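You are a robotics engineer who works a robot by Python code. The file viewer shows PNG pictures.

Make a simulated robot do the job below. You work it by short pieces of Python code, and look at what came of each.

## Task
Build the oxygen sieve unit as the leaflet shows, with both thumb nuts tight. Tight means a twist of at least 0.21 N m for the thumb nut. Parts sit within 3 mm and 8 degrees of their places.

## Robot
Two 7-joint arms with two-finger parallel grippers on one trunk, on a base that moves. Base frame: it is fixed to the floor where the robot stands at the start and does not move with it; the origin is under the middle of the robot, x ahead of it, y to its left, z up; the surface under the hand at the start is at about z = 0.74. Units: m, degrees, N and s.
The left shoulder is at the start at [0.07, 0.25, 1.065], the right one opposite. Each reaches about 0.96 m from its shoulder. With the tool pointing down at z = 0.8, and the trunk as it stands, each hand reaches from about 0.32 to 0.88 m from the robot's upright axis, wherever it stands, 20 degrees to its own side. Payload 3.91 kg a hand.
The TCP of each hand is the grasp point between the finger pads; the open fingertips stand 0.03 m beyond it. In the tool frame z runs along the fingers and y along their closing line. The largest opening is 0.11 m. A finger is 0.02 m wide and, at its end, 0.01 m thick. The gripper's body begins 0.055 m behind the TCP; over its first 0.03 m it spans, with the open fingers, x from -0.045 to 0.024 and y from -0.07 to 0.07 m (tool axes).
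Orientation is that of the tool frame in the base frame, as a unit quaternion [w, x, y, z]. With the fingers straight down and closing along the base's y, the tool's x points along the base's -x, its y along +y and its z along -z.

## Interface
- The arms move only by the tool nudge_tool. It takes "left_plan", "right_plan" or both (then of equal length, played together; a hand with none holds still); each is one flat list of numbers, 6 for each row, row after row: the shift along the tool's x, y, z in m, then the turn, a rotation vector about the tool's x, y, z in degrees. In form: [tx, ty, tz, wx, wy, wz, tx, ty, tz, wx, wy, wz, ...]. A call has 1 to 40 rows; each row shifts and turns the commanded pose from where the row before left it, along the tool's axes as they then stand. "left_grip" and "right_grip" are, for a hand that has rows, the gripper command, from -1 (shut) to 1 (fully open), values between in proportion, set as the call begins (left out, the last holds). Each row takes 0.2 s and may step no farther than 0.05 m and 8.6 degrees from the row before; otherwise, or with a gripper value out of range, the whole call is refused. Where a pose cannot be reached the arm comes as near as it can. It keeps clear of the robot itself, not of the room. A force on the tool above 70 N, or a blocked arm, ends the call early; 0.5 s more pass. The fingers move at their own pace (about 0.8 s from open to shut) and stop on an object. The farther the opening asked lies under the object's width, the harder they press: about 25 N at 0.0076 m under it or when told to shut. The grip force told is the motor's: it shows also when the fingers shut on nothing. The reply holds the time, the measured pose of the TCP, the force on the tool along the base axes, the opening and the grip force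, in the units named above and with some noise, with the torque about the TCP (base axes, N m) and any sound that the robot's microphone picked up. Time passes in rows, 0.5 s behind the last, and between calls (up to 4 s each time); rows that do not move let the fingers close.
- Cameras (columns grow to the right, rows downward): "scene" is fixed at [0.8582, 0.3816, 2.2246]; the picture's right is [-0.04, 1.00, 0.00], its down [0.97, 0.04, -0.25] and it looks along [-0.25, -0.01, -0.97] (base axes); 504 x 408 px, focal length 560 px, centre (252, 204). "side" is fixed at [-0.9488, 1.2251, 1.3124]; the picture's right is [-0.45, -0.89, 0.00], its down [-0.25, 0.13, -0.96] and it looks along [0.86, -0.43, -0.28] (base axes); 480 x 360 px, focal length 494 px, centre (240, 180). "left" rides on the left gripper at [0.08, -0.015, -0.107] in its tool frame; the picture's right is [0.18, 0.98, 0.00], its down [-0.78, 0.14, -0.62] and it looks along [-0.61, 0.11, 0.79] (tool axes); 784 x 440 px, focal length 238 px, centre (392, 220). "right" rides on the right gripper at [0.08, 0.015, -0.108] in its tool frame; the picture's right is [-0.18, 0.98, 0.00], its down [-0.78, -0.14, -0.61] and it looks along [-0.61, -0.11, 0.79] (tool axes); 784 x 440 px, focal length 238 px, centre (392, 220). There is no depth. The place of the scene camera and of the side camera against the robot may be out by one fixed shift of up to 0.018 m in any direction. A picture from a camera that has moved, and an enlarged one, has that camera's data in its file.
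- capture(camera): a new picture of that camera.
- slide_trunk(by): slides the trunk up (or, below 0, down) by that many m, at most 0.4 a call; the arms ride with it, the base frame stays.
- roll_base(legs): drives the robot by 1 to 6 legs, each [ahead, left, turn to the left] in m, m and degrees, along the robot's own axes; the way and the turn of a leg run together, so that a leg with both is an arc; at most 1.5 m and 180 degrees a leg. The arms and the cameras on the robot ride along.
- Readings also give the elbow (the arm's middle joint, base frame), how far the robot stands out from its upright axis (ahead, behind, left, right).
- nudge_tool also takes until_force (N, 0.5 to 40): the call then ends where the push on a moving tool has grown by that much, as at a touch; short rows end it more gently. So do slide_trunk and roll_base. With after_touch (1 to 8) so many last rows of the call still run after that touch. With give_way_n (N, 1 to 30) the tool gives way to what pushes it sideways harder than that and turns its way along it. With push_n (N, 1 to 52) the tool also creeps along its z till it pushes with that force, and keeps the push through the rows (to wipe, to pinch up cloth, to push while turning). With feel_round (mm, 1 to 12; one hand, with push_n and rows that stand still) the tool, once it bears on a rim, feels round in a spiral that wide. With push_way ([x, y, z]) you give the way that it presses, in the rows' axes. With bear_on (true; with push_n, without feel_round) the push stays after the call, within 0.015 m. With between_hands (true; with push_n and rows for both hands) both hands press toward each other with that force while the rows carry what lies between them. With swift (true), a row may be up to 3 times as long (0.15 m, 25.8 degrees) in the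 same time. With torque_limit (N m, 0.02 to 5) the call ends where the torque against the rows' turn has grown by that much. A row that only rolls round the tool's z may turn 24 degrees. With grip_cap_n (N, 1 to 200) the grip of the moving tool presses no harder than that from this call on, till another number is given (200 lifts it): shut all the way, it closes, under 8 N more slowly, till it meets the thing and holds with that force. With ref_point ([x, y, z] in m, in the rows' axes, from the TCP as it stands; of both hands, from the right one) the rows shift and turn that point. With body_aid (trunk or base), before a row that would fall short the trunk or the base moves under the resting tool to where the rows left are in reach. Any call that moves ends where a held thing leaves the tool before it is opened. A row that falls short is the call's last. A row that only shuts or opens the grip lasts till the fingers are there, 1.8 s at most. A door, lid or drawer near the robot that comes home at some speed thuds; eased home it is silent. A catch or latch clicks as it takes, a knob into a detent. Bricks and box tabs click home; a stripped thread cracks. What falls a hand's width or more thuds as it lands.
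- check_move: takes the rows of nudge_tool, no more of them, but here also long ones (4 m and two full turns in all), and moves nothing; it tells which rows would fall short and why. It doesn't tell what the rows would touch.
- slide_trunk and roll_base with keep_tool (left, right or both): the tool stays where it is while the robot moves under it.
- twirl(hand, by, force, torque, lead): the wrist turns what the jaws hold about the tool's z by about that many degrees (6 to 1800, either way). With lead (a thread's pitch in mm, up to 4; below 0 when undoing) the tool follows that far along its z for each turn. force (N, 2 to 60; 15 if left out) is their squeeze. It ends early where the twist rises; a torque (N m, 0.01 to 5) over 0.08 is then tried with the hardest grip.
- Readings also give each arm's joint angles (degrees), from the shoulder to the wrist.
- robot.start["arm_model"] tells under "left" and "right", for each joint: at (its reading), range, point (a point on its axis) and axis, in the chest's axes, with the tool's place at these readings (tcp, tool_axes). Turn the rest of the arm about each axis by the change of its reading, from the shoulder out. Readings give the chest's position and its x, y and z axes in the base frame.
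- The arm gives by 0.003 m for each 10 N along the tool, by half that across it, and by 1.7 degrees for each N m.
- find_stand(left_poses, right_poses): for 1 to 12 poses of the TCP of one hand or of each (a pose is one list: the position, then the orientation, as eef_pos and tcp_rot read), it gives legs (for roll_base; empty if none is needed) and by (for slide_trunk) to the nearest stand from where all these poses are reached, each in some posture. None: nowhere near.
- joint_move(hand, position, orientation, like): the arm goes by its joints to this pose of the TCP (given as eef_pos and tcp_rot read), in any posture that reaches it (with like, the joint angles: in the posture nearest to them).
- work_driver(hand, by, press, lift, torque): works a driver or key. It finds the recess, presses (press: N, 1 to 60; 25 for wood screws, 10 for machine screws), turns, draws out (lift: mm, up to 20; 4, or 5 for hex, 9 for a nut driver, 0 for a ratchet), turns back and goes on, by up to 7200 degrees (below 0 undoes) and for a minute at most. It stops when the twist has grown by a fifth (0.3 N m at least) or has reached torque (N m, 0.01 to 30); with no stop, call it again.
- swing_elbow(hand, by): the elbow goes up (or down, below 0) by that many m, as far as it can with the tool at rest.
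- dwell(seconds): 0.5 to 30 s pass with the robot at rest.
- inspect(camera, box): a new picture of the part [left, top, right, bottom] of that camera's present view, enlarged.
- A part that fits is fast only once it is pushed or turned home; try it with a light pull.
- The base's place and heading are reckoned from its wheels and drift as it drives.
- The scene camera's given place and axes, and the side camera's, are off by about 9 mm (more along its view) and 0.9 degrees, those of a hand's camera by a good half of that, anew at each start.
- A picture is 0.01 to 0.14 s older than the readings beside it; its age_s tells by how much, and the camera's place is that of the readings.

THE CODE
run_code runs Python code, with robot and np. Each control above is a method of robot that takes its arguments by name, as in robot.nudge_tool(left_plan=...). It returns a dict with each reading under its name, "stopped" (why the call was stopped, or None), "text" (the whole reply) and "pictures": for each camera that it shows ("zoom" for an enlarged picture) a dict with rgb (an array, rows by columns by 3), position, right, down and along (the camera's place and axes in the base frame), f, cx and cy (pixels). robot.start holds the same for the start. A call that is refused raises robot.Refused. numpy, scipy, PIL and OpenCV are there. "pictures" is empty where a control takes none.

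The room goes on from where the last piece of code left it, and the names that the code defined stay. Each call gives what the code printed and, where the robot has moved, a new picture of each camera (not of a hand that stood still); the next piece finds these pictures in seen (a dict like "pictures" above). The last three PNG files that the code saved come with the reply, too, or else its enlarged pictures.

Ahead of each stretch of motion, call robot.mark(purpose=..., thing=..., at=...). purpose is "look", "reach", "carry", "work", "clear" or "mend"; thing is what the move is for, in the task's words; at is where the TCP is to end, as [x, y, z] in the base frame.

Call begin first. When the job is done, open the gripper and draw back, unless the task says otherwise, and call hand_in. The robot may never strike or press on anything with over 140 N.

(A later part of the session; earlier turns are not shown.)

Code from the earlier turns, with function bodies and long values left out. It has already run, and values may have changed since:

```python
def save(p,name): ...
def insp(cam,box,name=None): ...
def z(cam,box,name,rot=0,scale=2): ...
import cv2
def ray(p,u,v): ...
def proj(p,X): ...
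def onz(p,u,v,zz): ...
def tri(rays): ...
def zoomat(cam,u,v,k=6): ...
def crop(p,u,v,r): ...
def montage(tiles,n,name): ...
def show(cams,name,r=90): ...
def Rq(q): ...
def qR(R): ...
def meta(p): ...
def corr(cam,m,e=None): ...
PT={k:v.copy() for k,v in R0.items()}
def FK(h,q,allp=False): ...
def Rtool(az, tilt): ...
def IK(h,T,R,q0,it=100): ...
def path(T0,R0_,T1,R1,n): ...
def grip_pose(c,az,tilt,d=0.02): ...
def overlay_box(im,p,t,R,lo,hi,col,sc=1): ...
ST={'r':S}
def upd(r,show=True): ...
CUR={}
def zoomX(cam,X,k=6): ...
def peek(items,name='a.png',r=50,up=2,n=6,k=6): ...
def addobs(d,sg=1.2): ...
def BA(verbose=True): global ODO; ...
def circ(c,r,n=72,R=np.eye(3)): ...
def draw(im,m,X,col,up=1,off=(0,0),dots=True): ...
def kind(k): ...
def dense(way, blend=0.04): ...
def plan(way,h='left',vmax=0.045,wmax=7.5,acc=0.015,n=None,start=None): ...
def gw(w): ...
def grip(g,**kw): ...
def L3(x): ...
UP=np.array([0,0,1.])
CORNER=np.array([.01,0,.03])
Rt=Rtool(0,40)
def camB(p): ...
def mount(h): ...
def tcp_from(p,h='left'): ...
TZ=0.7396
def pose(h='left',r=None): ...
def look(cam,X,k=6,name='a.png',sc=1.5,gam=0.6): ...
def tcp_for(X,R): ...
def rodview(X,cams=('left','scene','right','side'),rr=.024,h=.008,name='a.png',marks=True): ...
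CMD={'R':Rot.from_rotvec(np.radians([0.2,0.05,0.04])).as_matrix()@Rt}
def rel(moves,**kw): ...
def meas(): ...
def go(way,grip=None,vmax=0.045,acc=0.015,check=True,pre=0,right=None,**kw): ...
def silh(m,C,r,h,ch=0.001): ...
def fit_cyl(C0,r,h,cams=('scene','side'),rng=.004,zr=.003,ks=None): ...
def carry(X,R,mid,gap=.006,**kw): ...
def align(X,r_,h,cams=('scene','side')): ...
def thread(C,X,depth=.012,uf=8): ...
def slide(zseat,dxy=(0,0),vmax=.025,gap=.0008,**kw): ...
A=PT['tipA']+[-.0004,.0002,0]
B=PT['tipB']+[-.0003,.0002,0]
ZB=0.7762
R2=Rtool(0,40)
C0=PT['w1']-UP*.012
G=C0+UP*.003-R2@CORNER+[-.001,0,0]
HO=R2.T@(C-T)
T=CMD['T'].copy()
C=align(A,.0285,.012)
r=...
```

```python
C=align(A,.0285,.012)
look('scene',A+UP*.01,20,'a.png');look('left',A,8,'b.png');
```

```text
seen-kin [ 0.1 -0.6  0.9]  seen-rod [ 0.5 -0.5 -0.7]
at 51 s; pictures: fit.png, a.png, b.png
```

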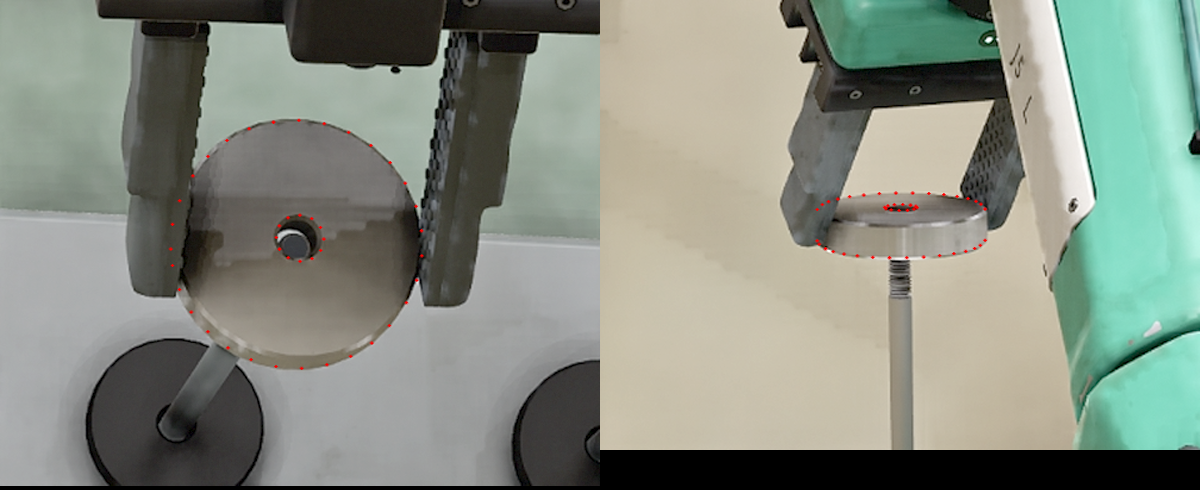

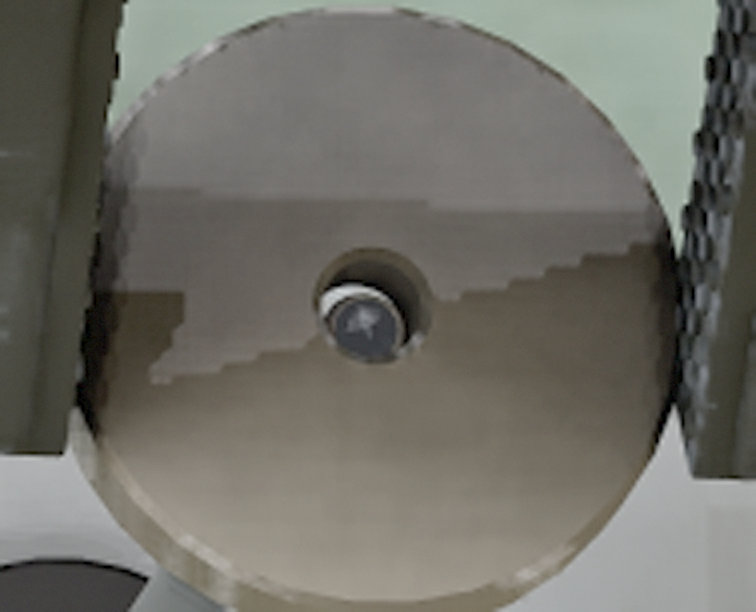

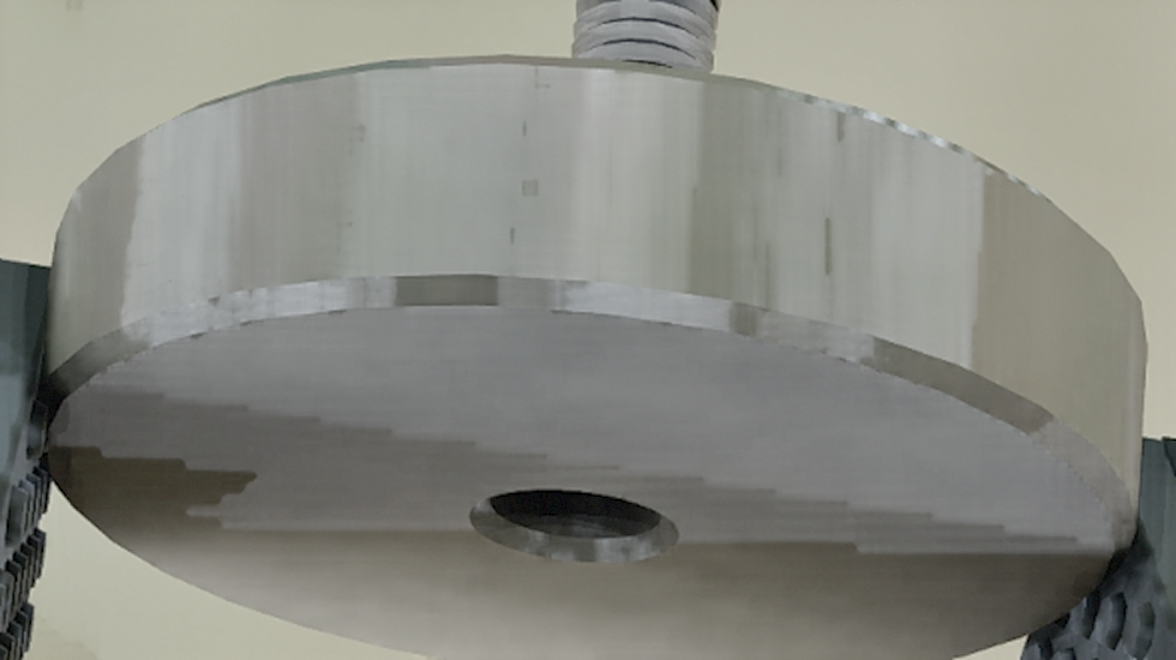

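```python
def thread(C,X,depth=.012,uf=14,gain=1.0):
    d=X-C;T=CMD['T'];R=CMD['R']
    p1=T+[gain*d[0],gain*d[1],min(0,d[2]+.003)];p2=T+[gain*d[0],gain*d[1],d[2]-depth]
    rows=list(R.T@(p1-T))+[0,0,0]+list(R.T@(p2-p1))+[0,0,0]
    r=upd(robot.nudge_tool(left_plan=[round(float(x),6) for x in rows],until_force=uf))
    Tm,Rm=meas();CMD['T']=p2.copy()
    if r['stopped']: CMD['T'][2]=Tm[2]
    print('   held bottom - tip',((Tm+Rm@HO-X)*1000).round(1))
    return r
r=thread(C,A,depth=.015)
if not r['stopped'] and np.linalg.norm(r['left_contact_force'])<6:
    r=slide(ZB+.008,dxy=(-.0008,.0003))
    look('side',PT['footA'],12,'a.png');
```

```text
t 52.6 stop: None pos [0.5621 0.5786 1.0052] F [0.7, 2.7, 2.0] M [0.05, -0.07, 0.0] w 0.0558 gf 25.1
   q [2.5, 36.7, 15.6, 125.2, 37.9, -89.1, 9.5] elb [0.1421, 0.6241, 0.9308] chest [0.0437, 0.1332, 1.2479]
   held bottom - tip [ -0.2   0.3 -16.4]
t 55.3 stop: None pos [0.5628 0.5789 0.8157] F [0.6, 0.7, -0.6] M [0.03, 0.01, 0.0] w 0.0558 gf 24.8
   q [-9.2, 27.1, 10.6, 109.9, 28.7, -62.9, 0.0] elb [0.075, 0.5689, 0.8923] chest [0.0436, 0.1327, 1.2482]
   rows 12 err mm [ 0.2  0.8 -0.5] deg [ 0.15 -0.25  0.07]
   held bottom [0.574  0.5793 0.7849]
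at 55 s; pictures: scene, left, side, a.png
```

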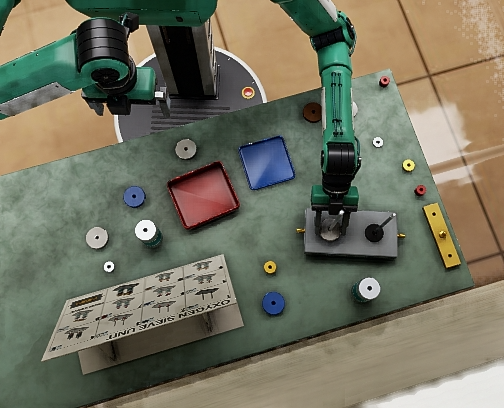

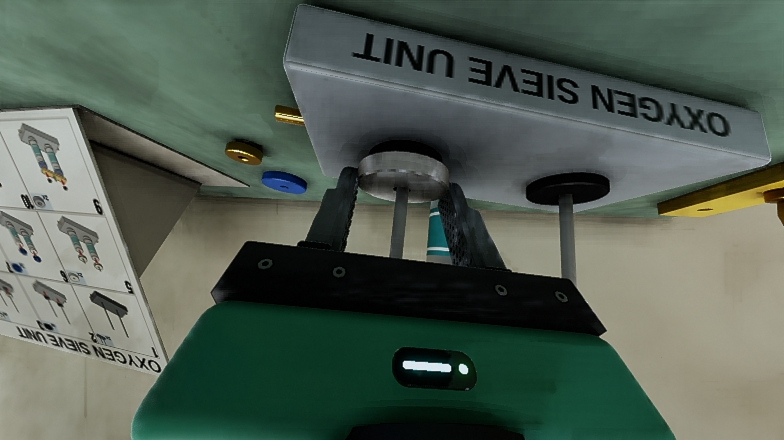

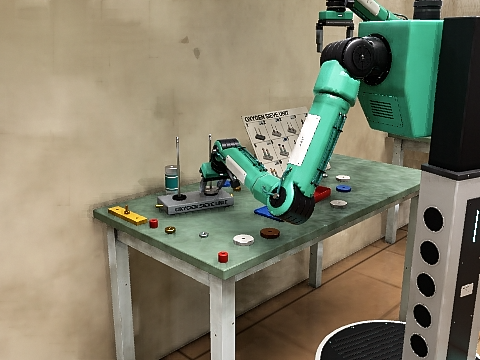

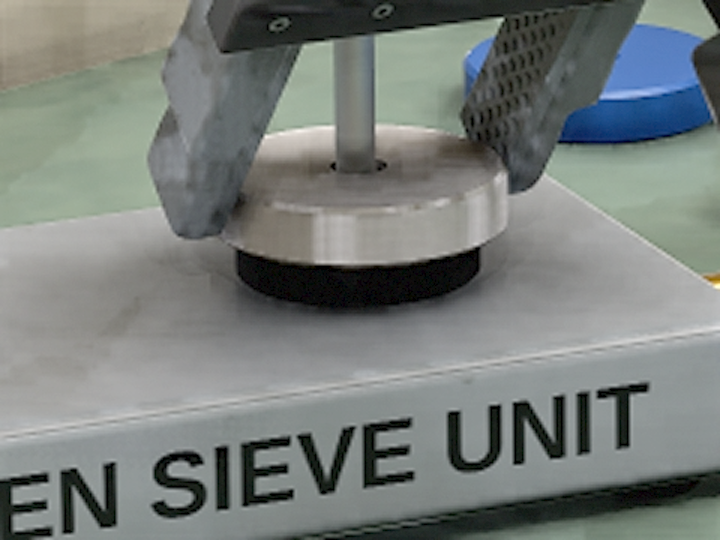

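```python
T=CMD['T'].copy()
R2=Rtool(15,40);C0=PT['w4'].copy();C0[2]=TZ
G=C0+UP*.0025-R2@CORNER
way=[(T+[-.07,0,.04],Rt),(G+[.05,0,.07],R2),(G+UP*.03,R2)]
print(robot.check_move(left_plan=plan(way,start=(CMD['T'],CMD['R'])))['text'])
robot.mark(purpose='clear',thing='white disc on the right rod',at=L3(T+[-.07,0,.04]))
r=grip(gw(.081))
robot.mark(purpose='reach',thing='second white disc',at=L3(G))
r=go(way)
C=fit_cyl(C0,.0285,.012,cams=('scene','left'),zr=0);print(C-C0)
```

```text
every row is in reach
t 55.9 stop: None pos [0.5622 0.5784 0.8162] F [0.4, 0.4, -0.1] M [0.01, -0.01, 0.0] w 0.0806 gf 0.1
   q [-9.1, 27.1, 10.6, 110.0, 28.8, -63.1, 0.1] elb [0.0733, 0.5672, 0.8975] chest [0.0436, 0.1326, 1.2482]
t 59.2 stop: None pos [0.2106 0.6275 0.7983] F [0.3, -0.1, -0.8] M [-0.02, 0.01, -0.02] w 0.0806 gf 0.0
   q [-58.2, 2.6, 39.6, 128.4, 48.1, -41.3, -20.7] elb [-0.2183, 0.4163, 1.0233] chest [0.0424, 0.1332, 1.2483]
   rows 12 err mm [ 1.6 -0.7 -3. ] deg [ 0.02 -0.25 -0.16]
[-0.0004  0.      0.    ]
at 59 s; pictures: scene, left, side, fit.png
```

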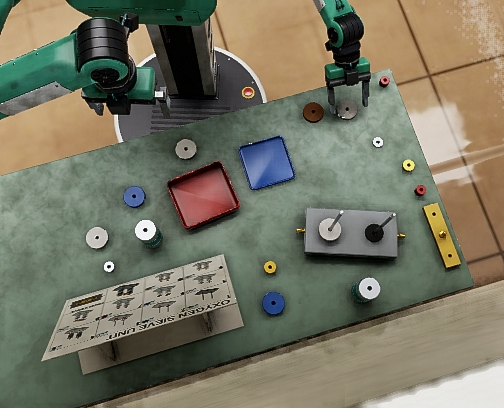

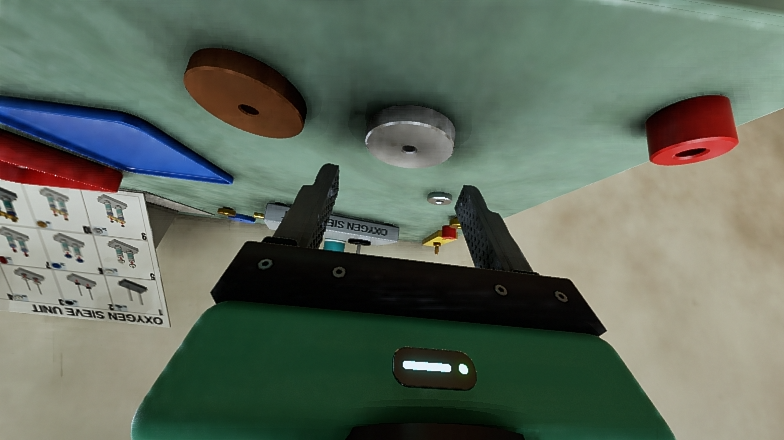

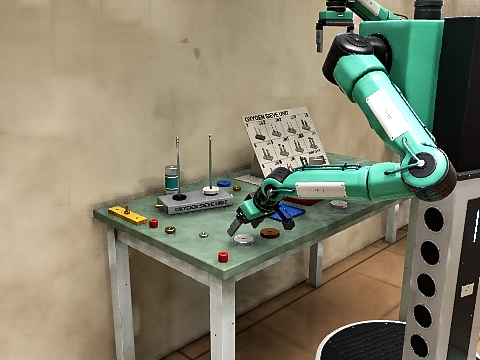

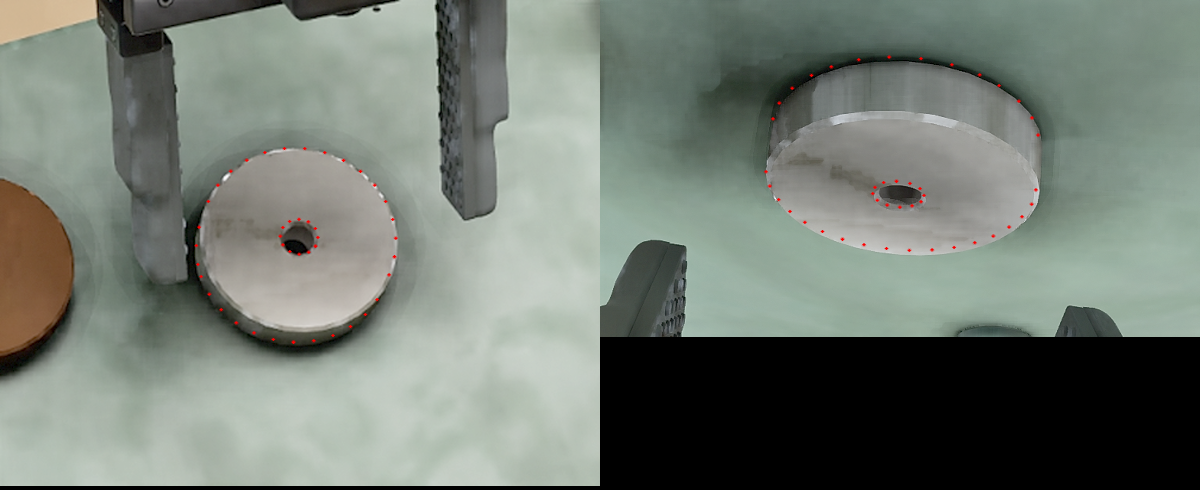

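```python
def comp(G): return np.array(G)+(CMD['T']-meas()[0])
robot.mark(purpose='reach',thing='second white disc',at=L3(G))
r=go([(comp(G+[0,0,.0005]),R2)],until_force=5,acc=0.008)
r=grip(-1)
assert 0.052<r['left_width']<0.06
C=fit_cyl(C0,.0285,.012,cams=('scene',),zr=0)
T,R=meas();HO=R2.T@(C-T);HO[1]=0;print(C-C0,R2.T@(C-T))
robot.mark(purpose='carry',thing='second white disc onto the left rod',at=L3(tcp_for(PT['footB']+UP*.008,Rt)))
T=CMD['T'].copy()
r=carry(B,Rt,[(T+[.01,.003,.06],R2),(np.array([.42,.68,.92]),Rt),(np.array([.485,.69,1.07]),Rt)])
C=align(B,.0285,.012)
```

```text
t 60.8 stop: None pos [0.2088 0.6293 0.7727] F [-0.7, 0.1, -0.2] M [0.03, 0.0, -0.01] w 0.0806 gf 0.1
   q [-54.9, 0.0, 39.7, 124.5, 49.4, -41.2, -26.6] elb [-0.2087, 0.3976, 1.0045] chest [0.0425, 0.1332, 1.2483]
   rows 4 err mm [ 0.  -0.4 -2.2] deg [ 0.06 -0.29 -0.06]
t 61.9 stop: None pos [0.2084 0.6292 0.7728] F [0.5, 0.8, -0.5] M [-0.03, 0.03, 0.01] w 0.0569 gf 25.1
   q [-55.2, 0.1, 39.6, 124.4, 50.1, -40.7, -27.0] elb [-0.2138, 0.3944, 1.0077] chest [0.0424, 0.1331, 1.2483]
[-0.0003 -0.0006  0.    ] [ 0.0118 -0.0008  0.0334]
t 65.5 stop: None pos [0.5628 0.6935 1.0283] F [0.9, -0.2, 0.0] M [0.01, -0.02, 0.0] w 0.0569 gf 25.2
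   q [-9.7, 57.3, 24.7, 113.6, 57.8, -72.6, 7.9] elb [0.09, 0.7242, 1.0345] chest [0.0437, 0.134, 1.2483]
   rows 15 err mm [-0.9 -0.8 -0.2] deg [-0.02 -0.71  0.04]
seen-kin [0.  0.5 1.2]  seen-rod [-0.5 -0.3  7.1]
at 66 s; pictures: scene, left, side, fit.png
```

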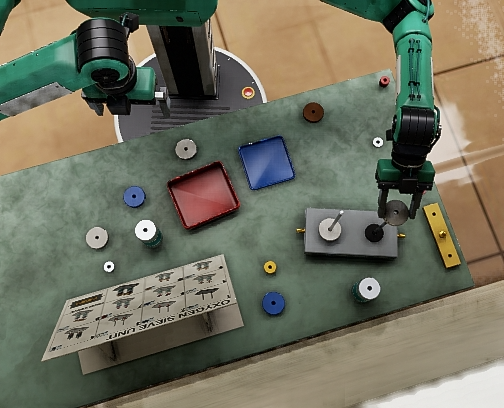

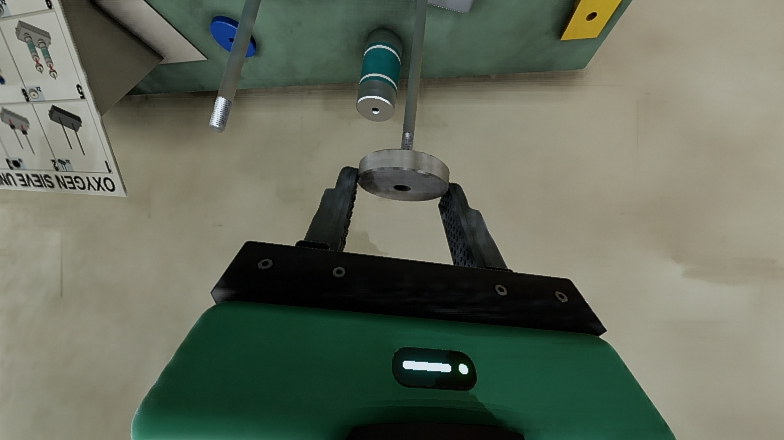

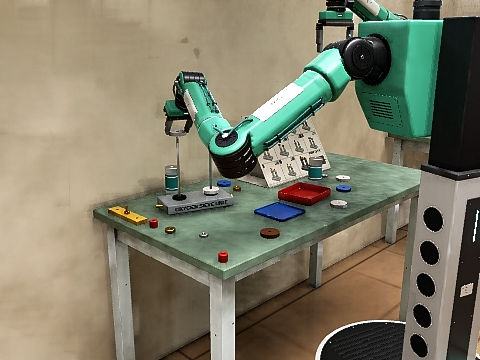

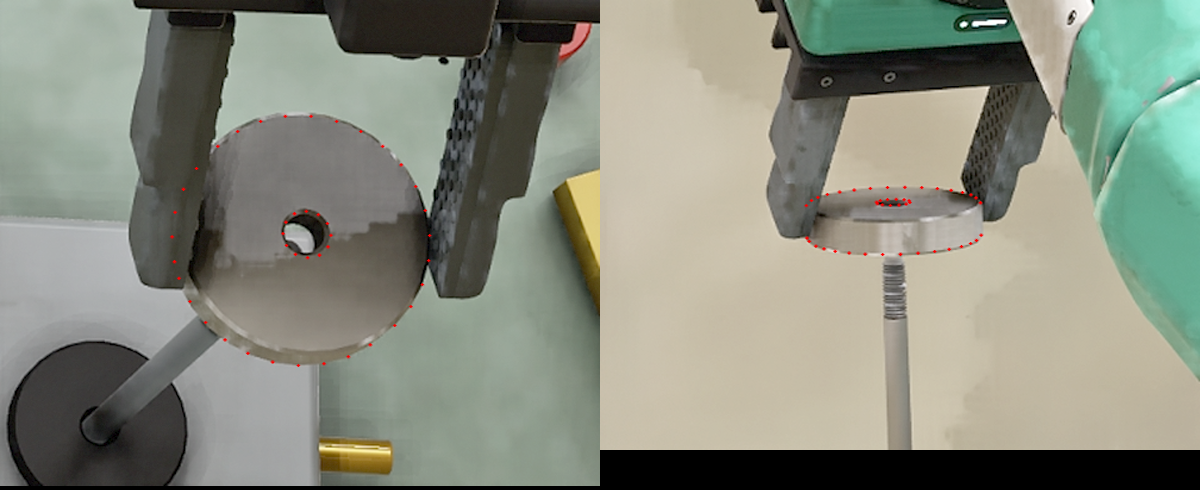

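```python
r=thread(C,B,depth=.015)
if not r['stopped'] and np.linalg.norm(r['left_contact_force'])<6:
    r=slide(ZB+.008)
    look('side',PT['footB'],12,'a.png');
```

```text
t 67.4 stop: None pos [0.5623 0.6946 1.0092] F [0.5, 0.5, -0.7] M [0.0, -0.01, 0.0] w 0.0569 gf 25.3
   q [-10.6, 55.8, 23.7, 112.8, 56.4, -70.6, 6.9] elb [0.0868, 0.7175, 1.0312] chest [0.0437, 0.134, 1.2483]
   held bottom - tip [ -0.7   0.4 -14.3]
t 70.0 stop: None pos [0.5648 0.6943 0.8175] F [1.0, -0.4, -0.8] M [-0.03, -0.02, 0.01] w 0.0569 gf 24.9
   q [-12.3, 44.3, 11.4, 98.4, 47.1, -51.3, -2.8] elb [0.0671, 0.6648, 0.9672] chest [0.0435, 0.1339, 1.2483]
   rows 12 err mm [ 0.6 -0.2  0.9] deg [ 0.01 -0.24  0.06]
   held bottom [0.5774 0.6943 0.784 ]
at 70 s; pictures: scene, left, side, a.png
```

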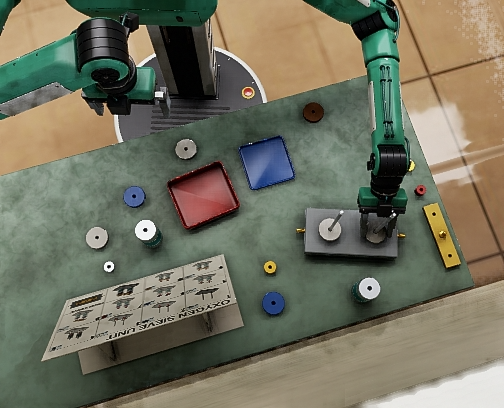

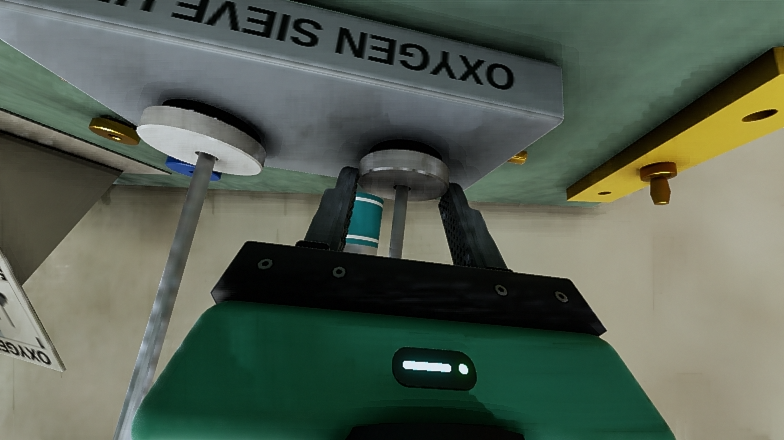

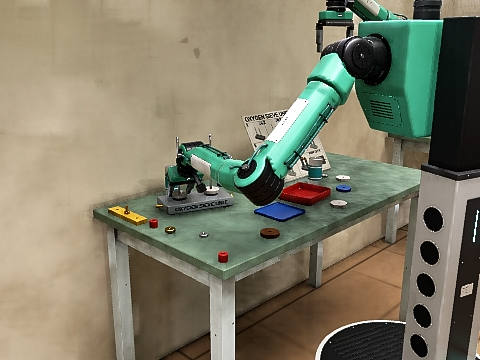

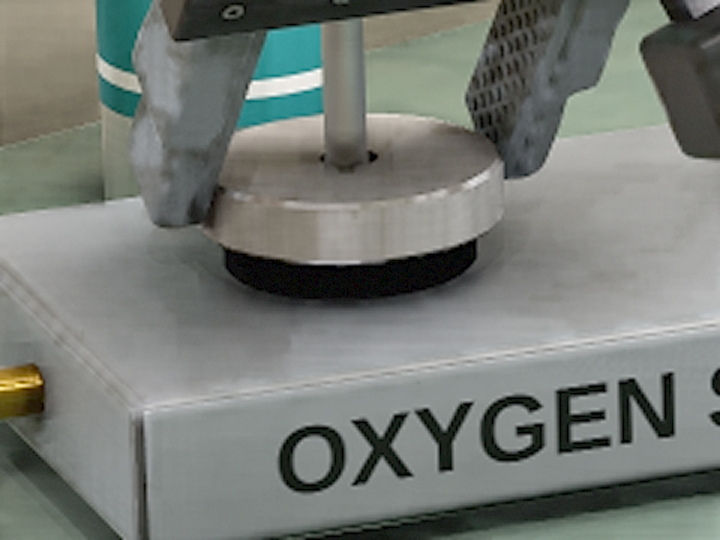

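```python
T=CMD['T'].copy()
R2=Rtool(-30,40);C0=PT['can2'].copy();C0[2]=TZ
GP=np.array([.003,0,.02])
G=C0+UP*.075-R2@GP
pre=G-R2[:,2]*.05
way=[(T+[-.08,0,.05],Rt),(np.array([.48,.45,.89]),Rtool(-12,40)),(G-R2[:,2]*.10,R2),(pre,R2)]
print(robot.check_move(left_plan=plan(way+[(G,R2)],start=(CMD['T'],CMD['R'])))['text'])
robot.mark(purpose='clear',thing='white disc on the left rod',at=L3(T+[-.08,0,.05]))
r=grip(gw(.081))
robot.mark(purpose='reach',thing='canister',at=L3(G))
r=go(way)
C=fit_cyl(C0,.0265,.110,cams=('scene','left'),zr=0,ks={'scene':6,'left':2});print(C-C0)
peek([('scene','tipA'),('scene','tipB'),('side','tipA'),('side','tipB')],name='b.png')
```

```text
every row is in reach
t 70.6 stop: None pos [0.5641 0.6929 0.8161] F [0.4, 0.2, 0.3] M [-0.02, 0.03, 0.01] w 0.0807 gf 0.1
   q [-12.2, 44.3, 11.5, 98.4, 47.2, -51.4, -2.8] elb [0.0671, 0.6648, 0.9672] chest [0.0435, 0.1338, 1.2483]
t 75.4 stop: None pos [0.5637 0.1367 0.8679] F [0.3, -0.3, 0.0] M [0.01, 0.04, 0.0] w 0.0807 gf 0.0
   q [11.7, 8.0, -37.7, 113.8, 6.1, -78.3, 12.1] elb [0.2069, 0.4268, 0.8636] chest [0.0438, 0.1309, 1.2486]
   rows 18 err mm [-0.7 -0.3 -2. ] deg [ 0.14 -0.21  0.11]
[0.002  0.0004 0.    ]
at 75 s; pictures: scene, left, side, fit.png, b.png
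```

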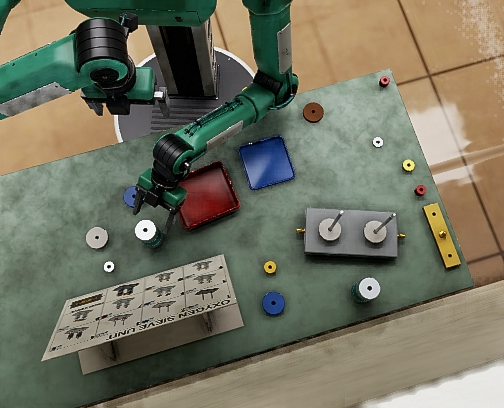

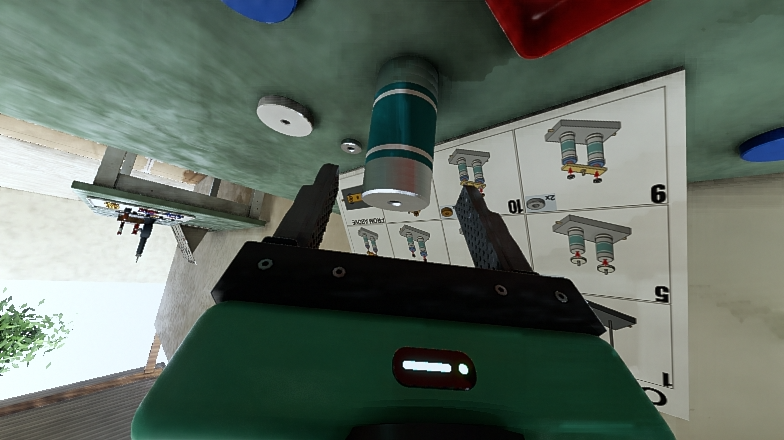

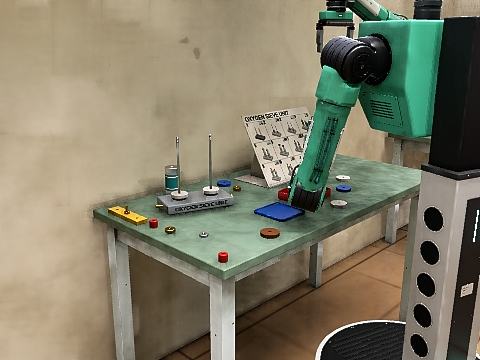

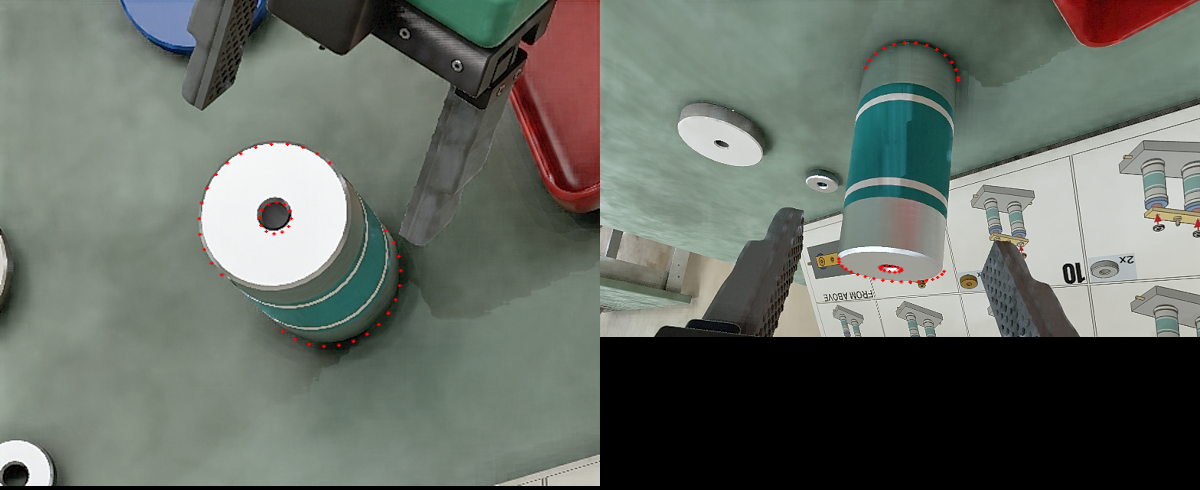

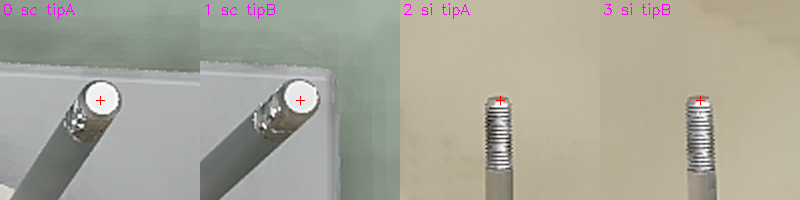

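```python
z('left',[440,100,700,300],'b.png',180,1.5)
robot.mark(purpose='reach',thing='canister',at=L3(G))
r=go([(comp(G),R2)],acc=0.008)
r=grip(-1)
assert 0.048<r['left_width']<0.056
T,R=meas();HO=R2.T@(C0-T);print(HO);HO[1]=0
robot.mark(purpose='carry',thing='canister onto the right rod',at=L3(tcp_for(PT['footA']+UP*.02,Rt)))
T=CMD['T'].copy()
r=carry(A,Rt,[(T+[0,.005,.09],R2),(np.array([.58,.36,1.03]),Rtool(-12,40)),(tcp_for(A,Rt)+[0,-.09,.05],Rtool(-3,40))])
T,R=meas();print(T+R@HO-A)
def tubeview(C,ax,X,cams=('scene','side','left','right'),ks=dict(scene=7,side=8,left=2.5,right=4),rr=.0265,h=.11,name='a.png',ctr=None):
    tiles=[];CUR.clear()
    for cam in cams:
        o=zoomX(cam,C+ax*h*.4 if ctr is None else ctr,ks[cam])
        if o is None: continue
        zp,u,v=o;m=corr(cam,meta(zp));sc=800/zp['rgb'].shape[1]
        im=cv2.resize(zp['rgb'].astype(np.uint8),None,fx=sc,fy=sc,interpolation=cv2.INTER_CUBIC);im=(255*(im/255.)**.6).astype(np.uint8)
        draw(im,m,circ(C+ax*.001,rr,48),(255,0,255),sc);draw(im,m,circ(C+ax*(h-.001),rr,48),(255,0,0),sc);draw(im,m,circ(C+ax*h,.006,12),(255,0,0),sc)
        draw(im,m,circ(X,.0028,10),(0,255,0),sc)
        for d in(.02,.04): draw(im,m,circ(X-UP*d,.004,10),(0,255,255),sc)
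        t=np.zeros((650,800,3),np.uint8);t[:min(650,im.shape[0])]=im[:650];tiles.append(t)
    montage(tiles,2,name)
tubeview(T+R@HO,UP,A)
```

```text
t 76.6 stop: None pos [0.5944 0.1218 0.8344] F [0.3, 0.3, -0.3] M [-0.02, 0.01, -0.03] w 0.0807 gf 0.1
   q [13.6, 6.2, -38.0, 104.9, 5.8, -72.1, 11.4] elb [0.219, 0.4114, 0.8639] chest [0.0439, 0.1308, 1.2486]
   rows 5 err mm [1.  0.4 1.1] deg [ 0.2  -0.16  0.16]
t 77.7 stop: None pos [0.5947 0.1218 0.8348] F [0.5, -0.2, 0.9] M [-0.01, 0.05, 0.01] w 0.0524 gf 25.0
   q [13.5, 6.2, -38.0, 105.0, 5.8, -71.9, 11.4] elb [0.2154, 0.4146, 0.866] chest [0.0439, 0.1308, 1.2486]
[ 0.0536 -0.0016  0.079 ]
t 82.1 stop: None pos [0.5601 0.5795 1.0917] F [0.1, 0.4, -1.5] M [0.0, -0.02, 0.03] w 0.0524 gf 25.4
   q [9.0, 53.8, 11.9, 127.2, 51.4, -90.7, 22.7] elb [0.1631, 0.7081, 1.0205] chest [0.0444, 0.134, 1.248]
   rows 17 err mm [-3.8  0.9  0.7] deg [ 0.11 -0.24 -0.27]
[-0.0034  0.001   0.0068]
at 82 s; pictures: scene, left, side, b.png, a.png
```

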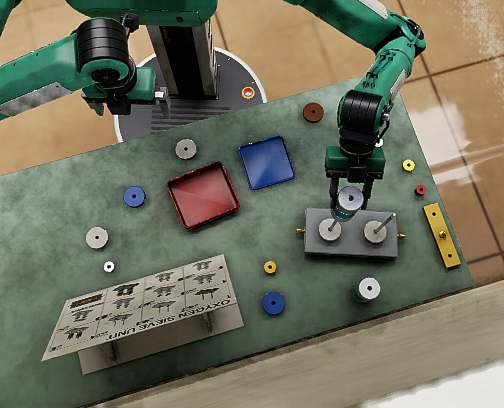

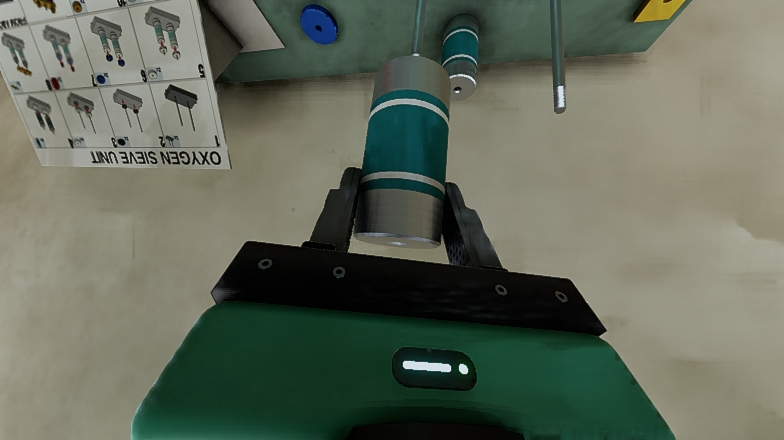

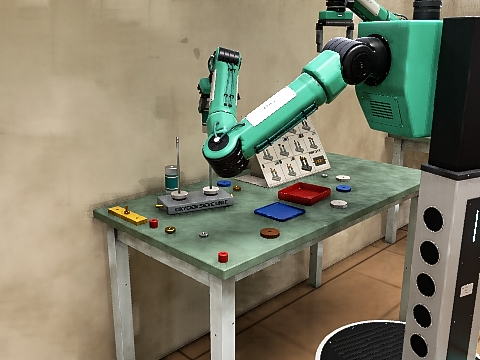

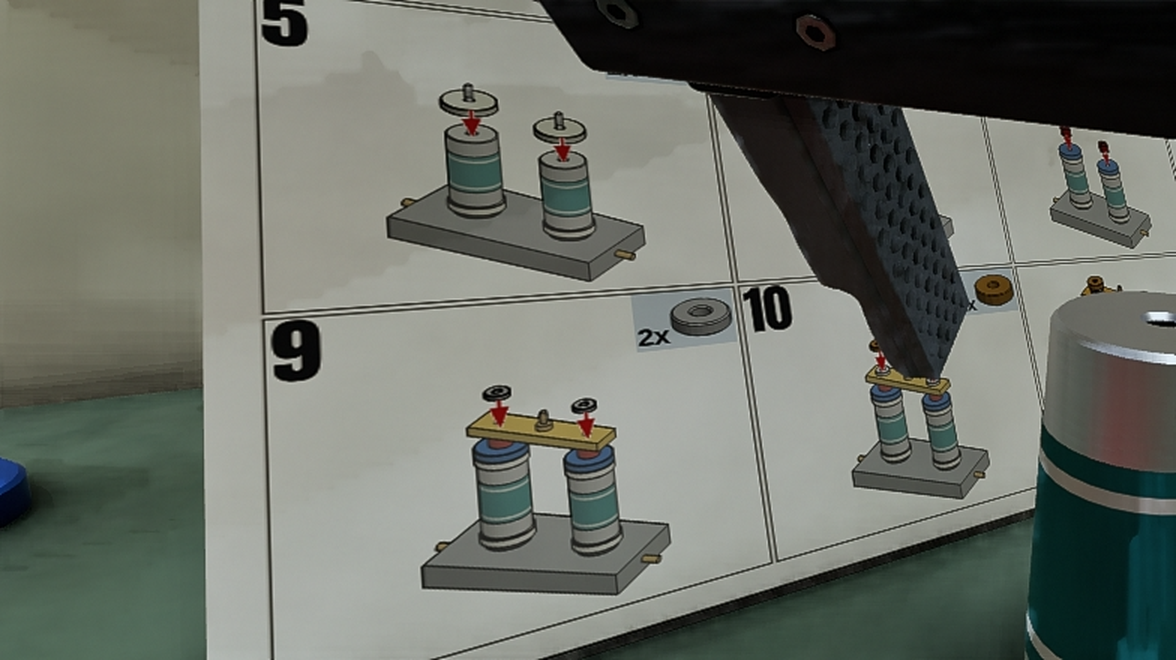

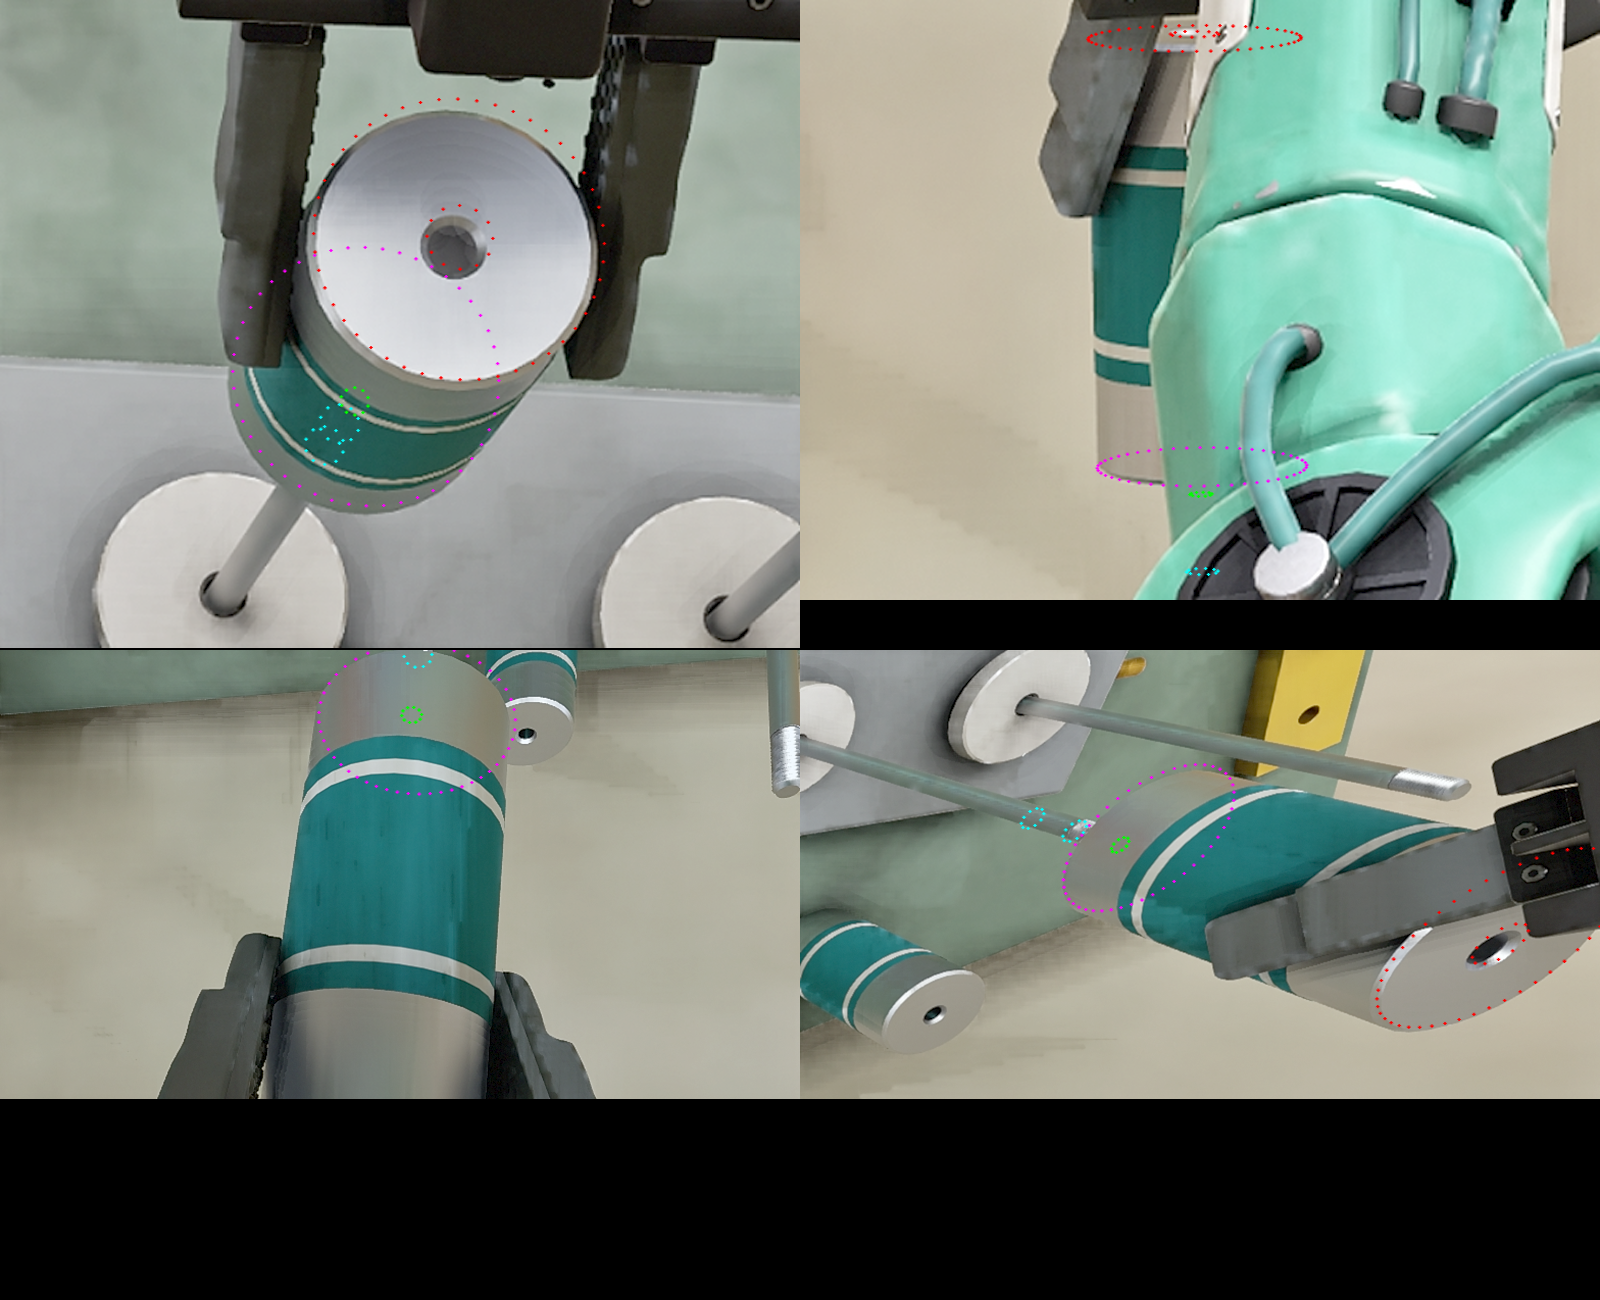

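```python
C=A+[-.0015,0,.0078]
r=thread(C,A,depth=.02)
if not r['stopped'] and np.linalg.norm(r['left_contact_force'])<6:
    r=slide(ZB+.020,dxy=(-.0005,.0003),vmax=.018)
    look('side',PT['footA']+UP*.07,6,'a.png');
```

```text
t 83.6 stop: None pos [0.5638 0.5783 1.0634] F [-1.2, 0.9, -2.3] M [0.03, 0.12, 0.01] w 0.0524 gf 24.7
   q [5.9, 52.2, 11.3, 126.5, 48.7, -87.7, 21.6] elb [0.1528, 0.7013, 1.0102] chest [0.0441, 0.1341, 1.248]
   held bottom - tip [ -1.    1.1 -21. ]
t 86.5 stop: None pos [0.563  0.5782 0.8927] F [-0.2, 2.1, -1.7] M [-0.02, 0.03, 0.01] w 0.0524 gf 25.0
   q [-8.7, 42.2, 6.3, 117.5, 34.6, -66.5, 14.8] elb [0.0832, 0.6509, 0.9536] chest [0.0442, 0.1342, 1.2484]
   rows 13 err mm [-1.1 -0.7  1.7] deg [ 0.08 -0.28 -0.23]
   held bottom [0.5735 0.5781 0.7982]
at 87 s; pictures: scene, left, side, a.png
```

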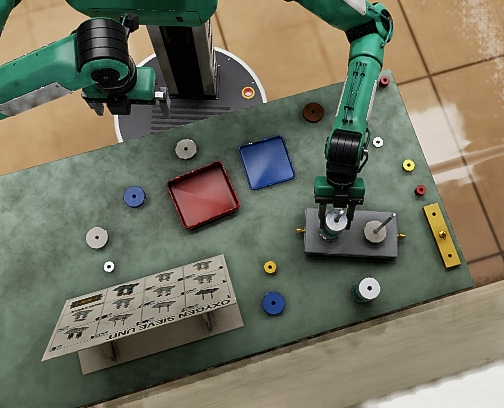

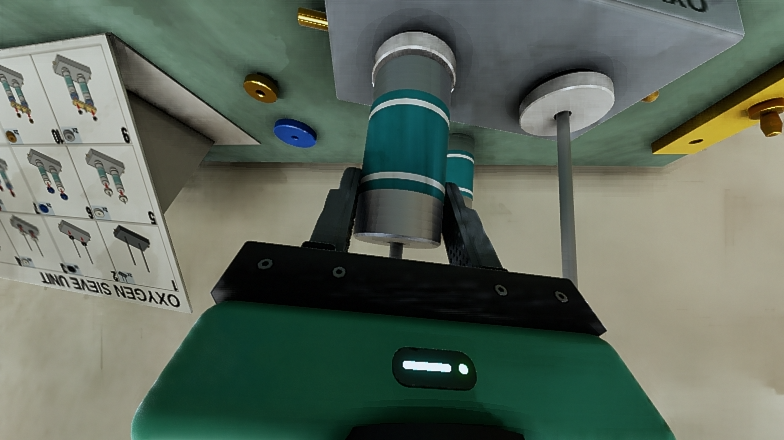

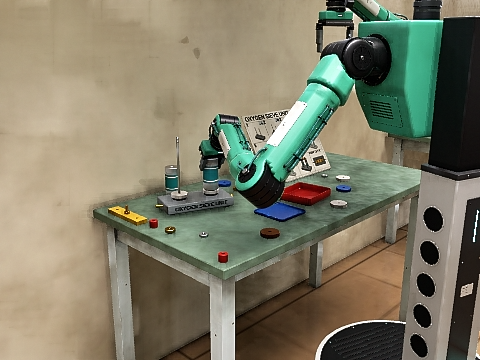

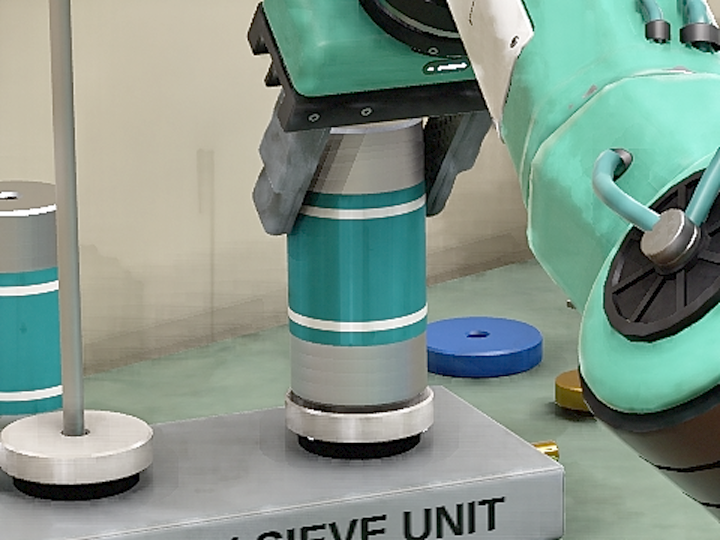

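```python
def segd(a,b,c,d,n=40):
    P=a+(b-a)*np.linspace(0,1,n)[:,None];Q=c+(d-c)*np.linspace(0,1,n)[:,None]
    return np.linalg.norm(P[:,None]-Q[None],axis=2).min()
def sim(way,q=None,start=None,every=10,vmax=.045):
    ch=np.array(ST['r']['chest position']);CA=np.array(ST['r']['chest axes']).T
    q=np.array(ST['r']['left_joint angles'] if q is None else q,float)
    X,Rs=dense([start or (CMD['T'],CMD['R'])]+list(way))
    idx=np.linspace(0,len(X)-1,61).astype(int);worst=9
    for j,i in enumerate(idx):
        q,e,pts=IK('left',CA.T@(X[i]-ch),CA.T@Rs[i].as_matrix(),q)
        el,wr=CA@pts[3]+ch,CA@pts[5]+ch
        d=min(segd(el,wr,t,t-UP*.21) for t in(A,B));worst=min(worst,d)
        if j%every==0: print(X[i].round(3),q.round(0),'e%.3f'%e,'elb',el.round(2),'wr',wr.round(2),'forearm-rod %.3f'%d)
    print('worst',worst);return q
T=CMD['T'].copy()
R2=Rtool(15,8);C0=PT['can1'].copy();C0[2]=TZ
GP=np.array([.003,0,.03])
G=C0+UP*.098-R2@GP
way=[(T+[-.02,0,.05],Rt),(np.array([.55,.60,1.07]),Rtool(3,28)),(G+[-.01,0,.20],R2),(G+UP*.03,R2)]
q=sim(way+[(G,R2)])
# wall: junction with table, from two cameras
z('scene',[330,285,450,345],'a.png',0,2)
z('side',[85,165,185,225],'b.png',0,2)
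```

```text
[0.564 0.578 0.892] [ -8.  42.   6. 117.  35. -66.  15.] e0.000 elb [0.09 0.65 0.95] wr [0.44 0.58 1.04] forearm-rod 0.140
[0.546 0.585 0.981] [ -5.  49.  11. 124.  44. -81.  20.] e0.000 elb [0.11 0.69 0.99] wr [0.43 0.58 1.13] forearm-rod 0.201
[0.56  0.603 1.061] [ 12.  57.   6. 120.  55. -97.  24.] e0.000 elb [0.18 0.72 1.04] wr [0.47 0.6  1.23] forearm-rod 0.259
[0.64  0.636 1.069] [  36.   53.  -11.   98.   54. -106.   22.] e0.000 elb [0.27 0.7  1.06] wr [0.58 0.63 1.25] forearm-rod 0.222
[0.712 0.664 1.05 ] [  52.   45.  -21.   74.   48. -109.   17.] e0.000 elb [0.35 0.66 1.09] wr [0.69 0.66 1.24] forearm-rod 0.185
[0.721 0.666 0.961] [ 46.  43. -22.  70.  46. -99.  16.] e0.000 elb [0.34 0.65 1.06] wr [0.7  0.66 1.15] forearm-rod 0.130
[0.725 0.666 0.868] [ 42.  40. -23.  63.  43. -89.  13.] e0.000 elb [0.33 0.63 1.03] wr [0.7  0.66 1.06] forearm-rod 0.072
worst 0.07169413089791701
at 87 s; pictures: a.png, b.png
```

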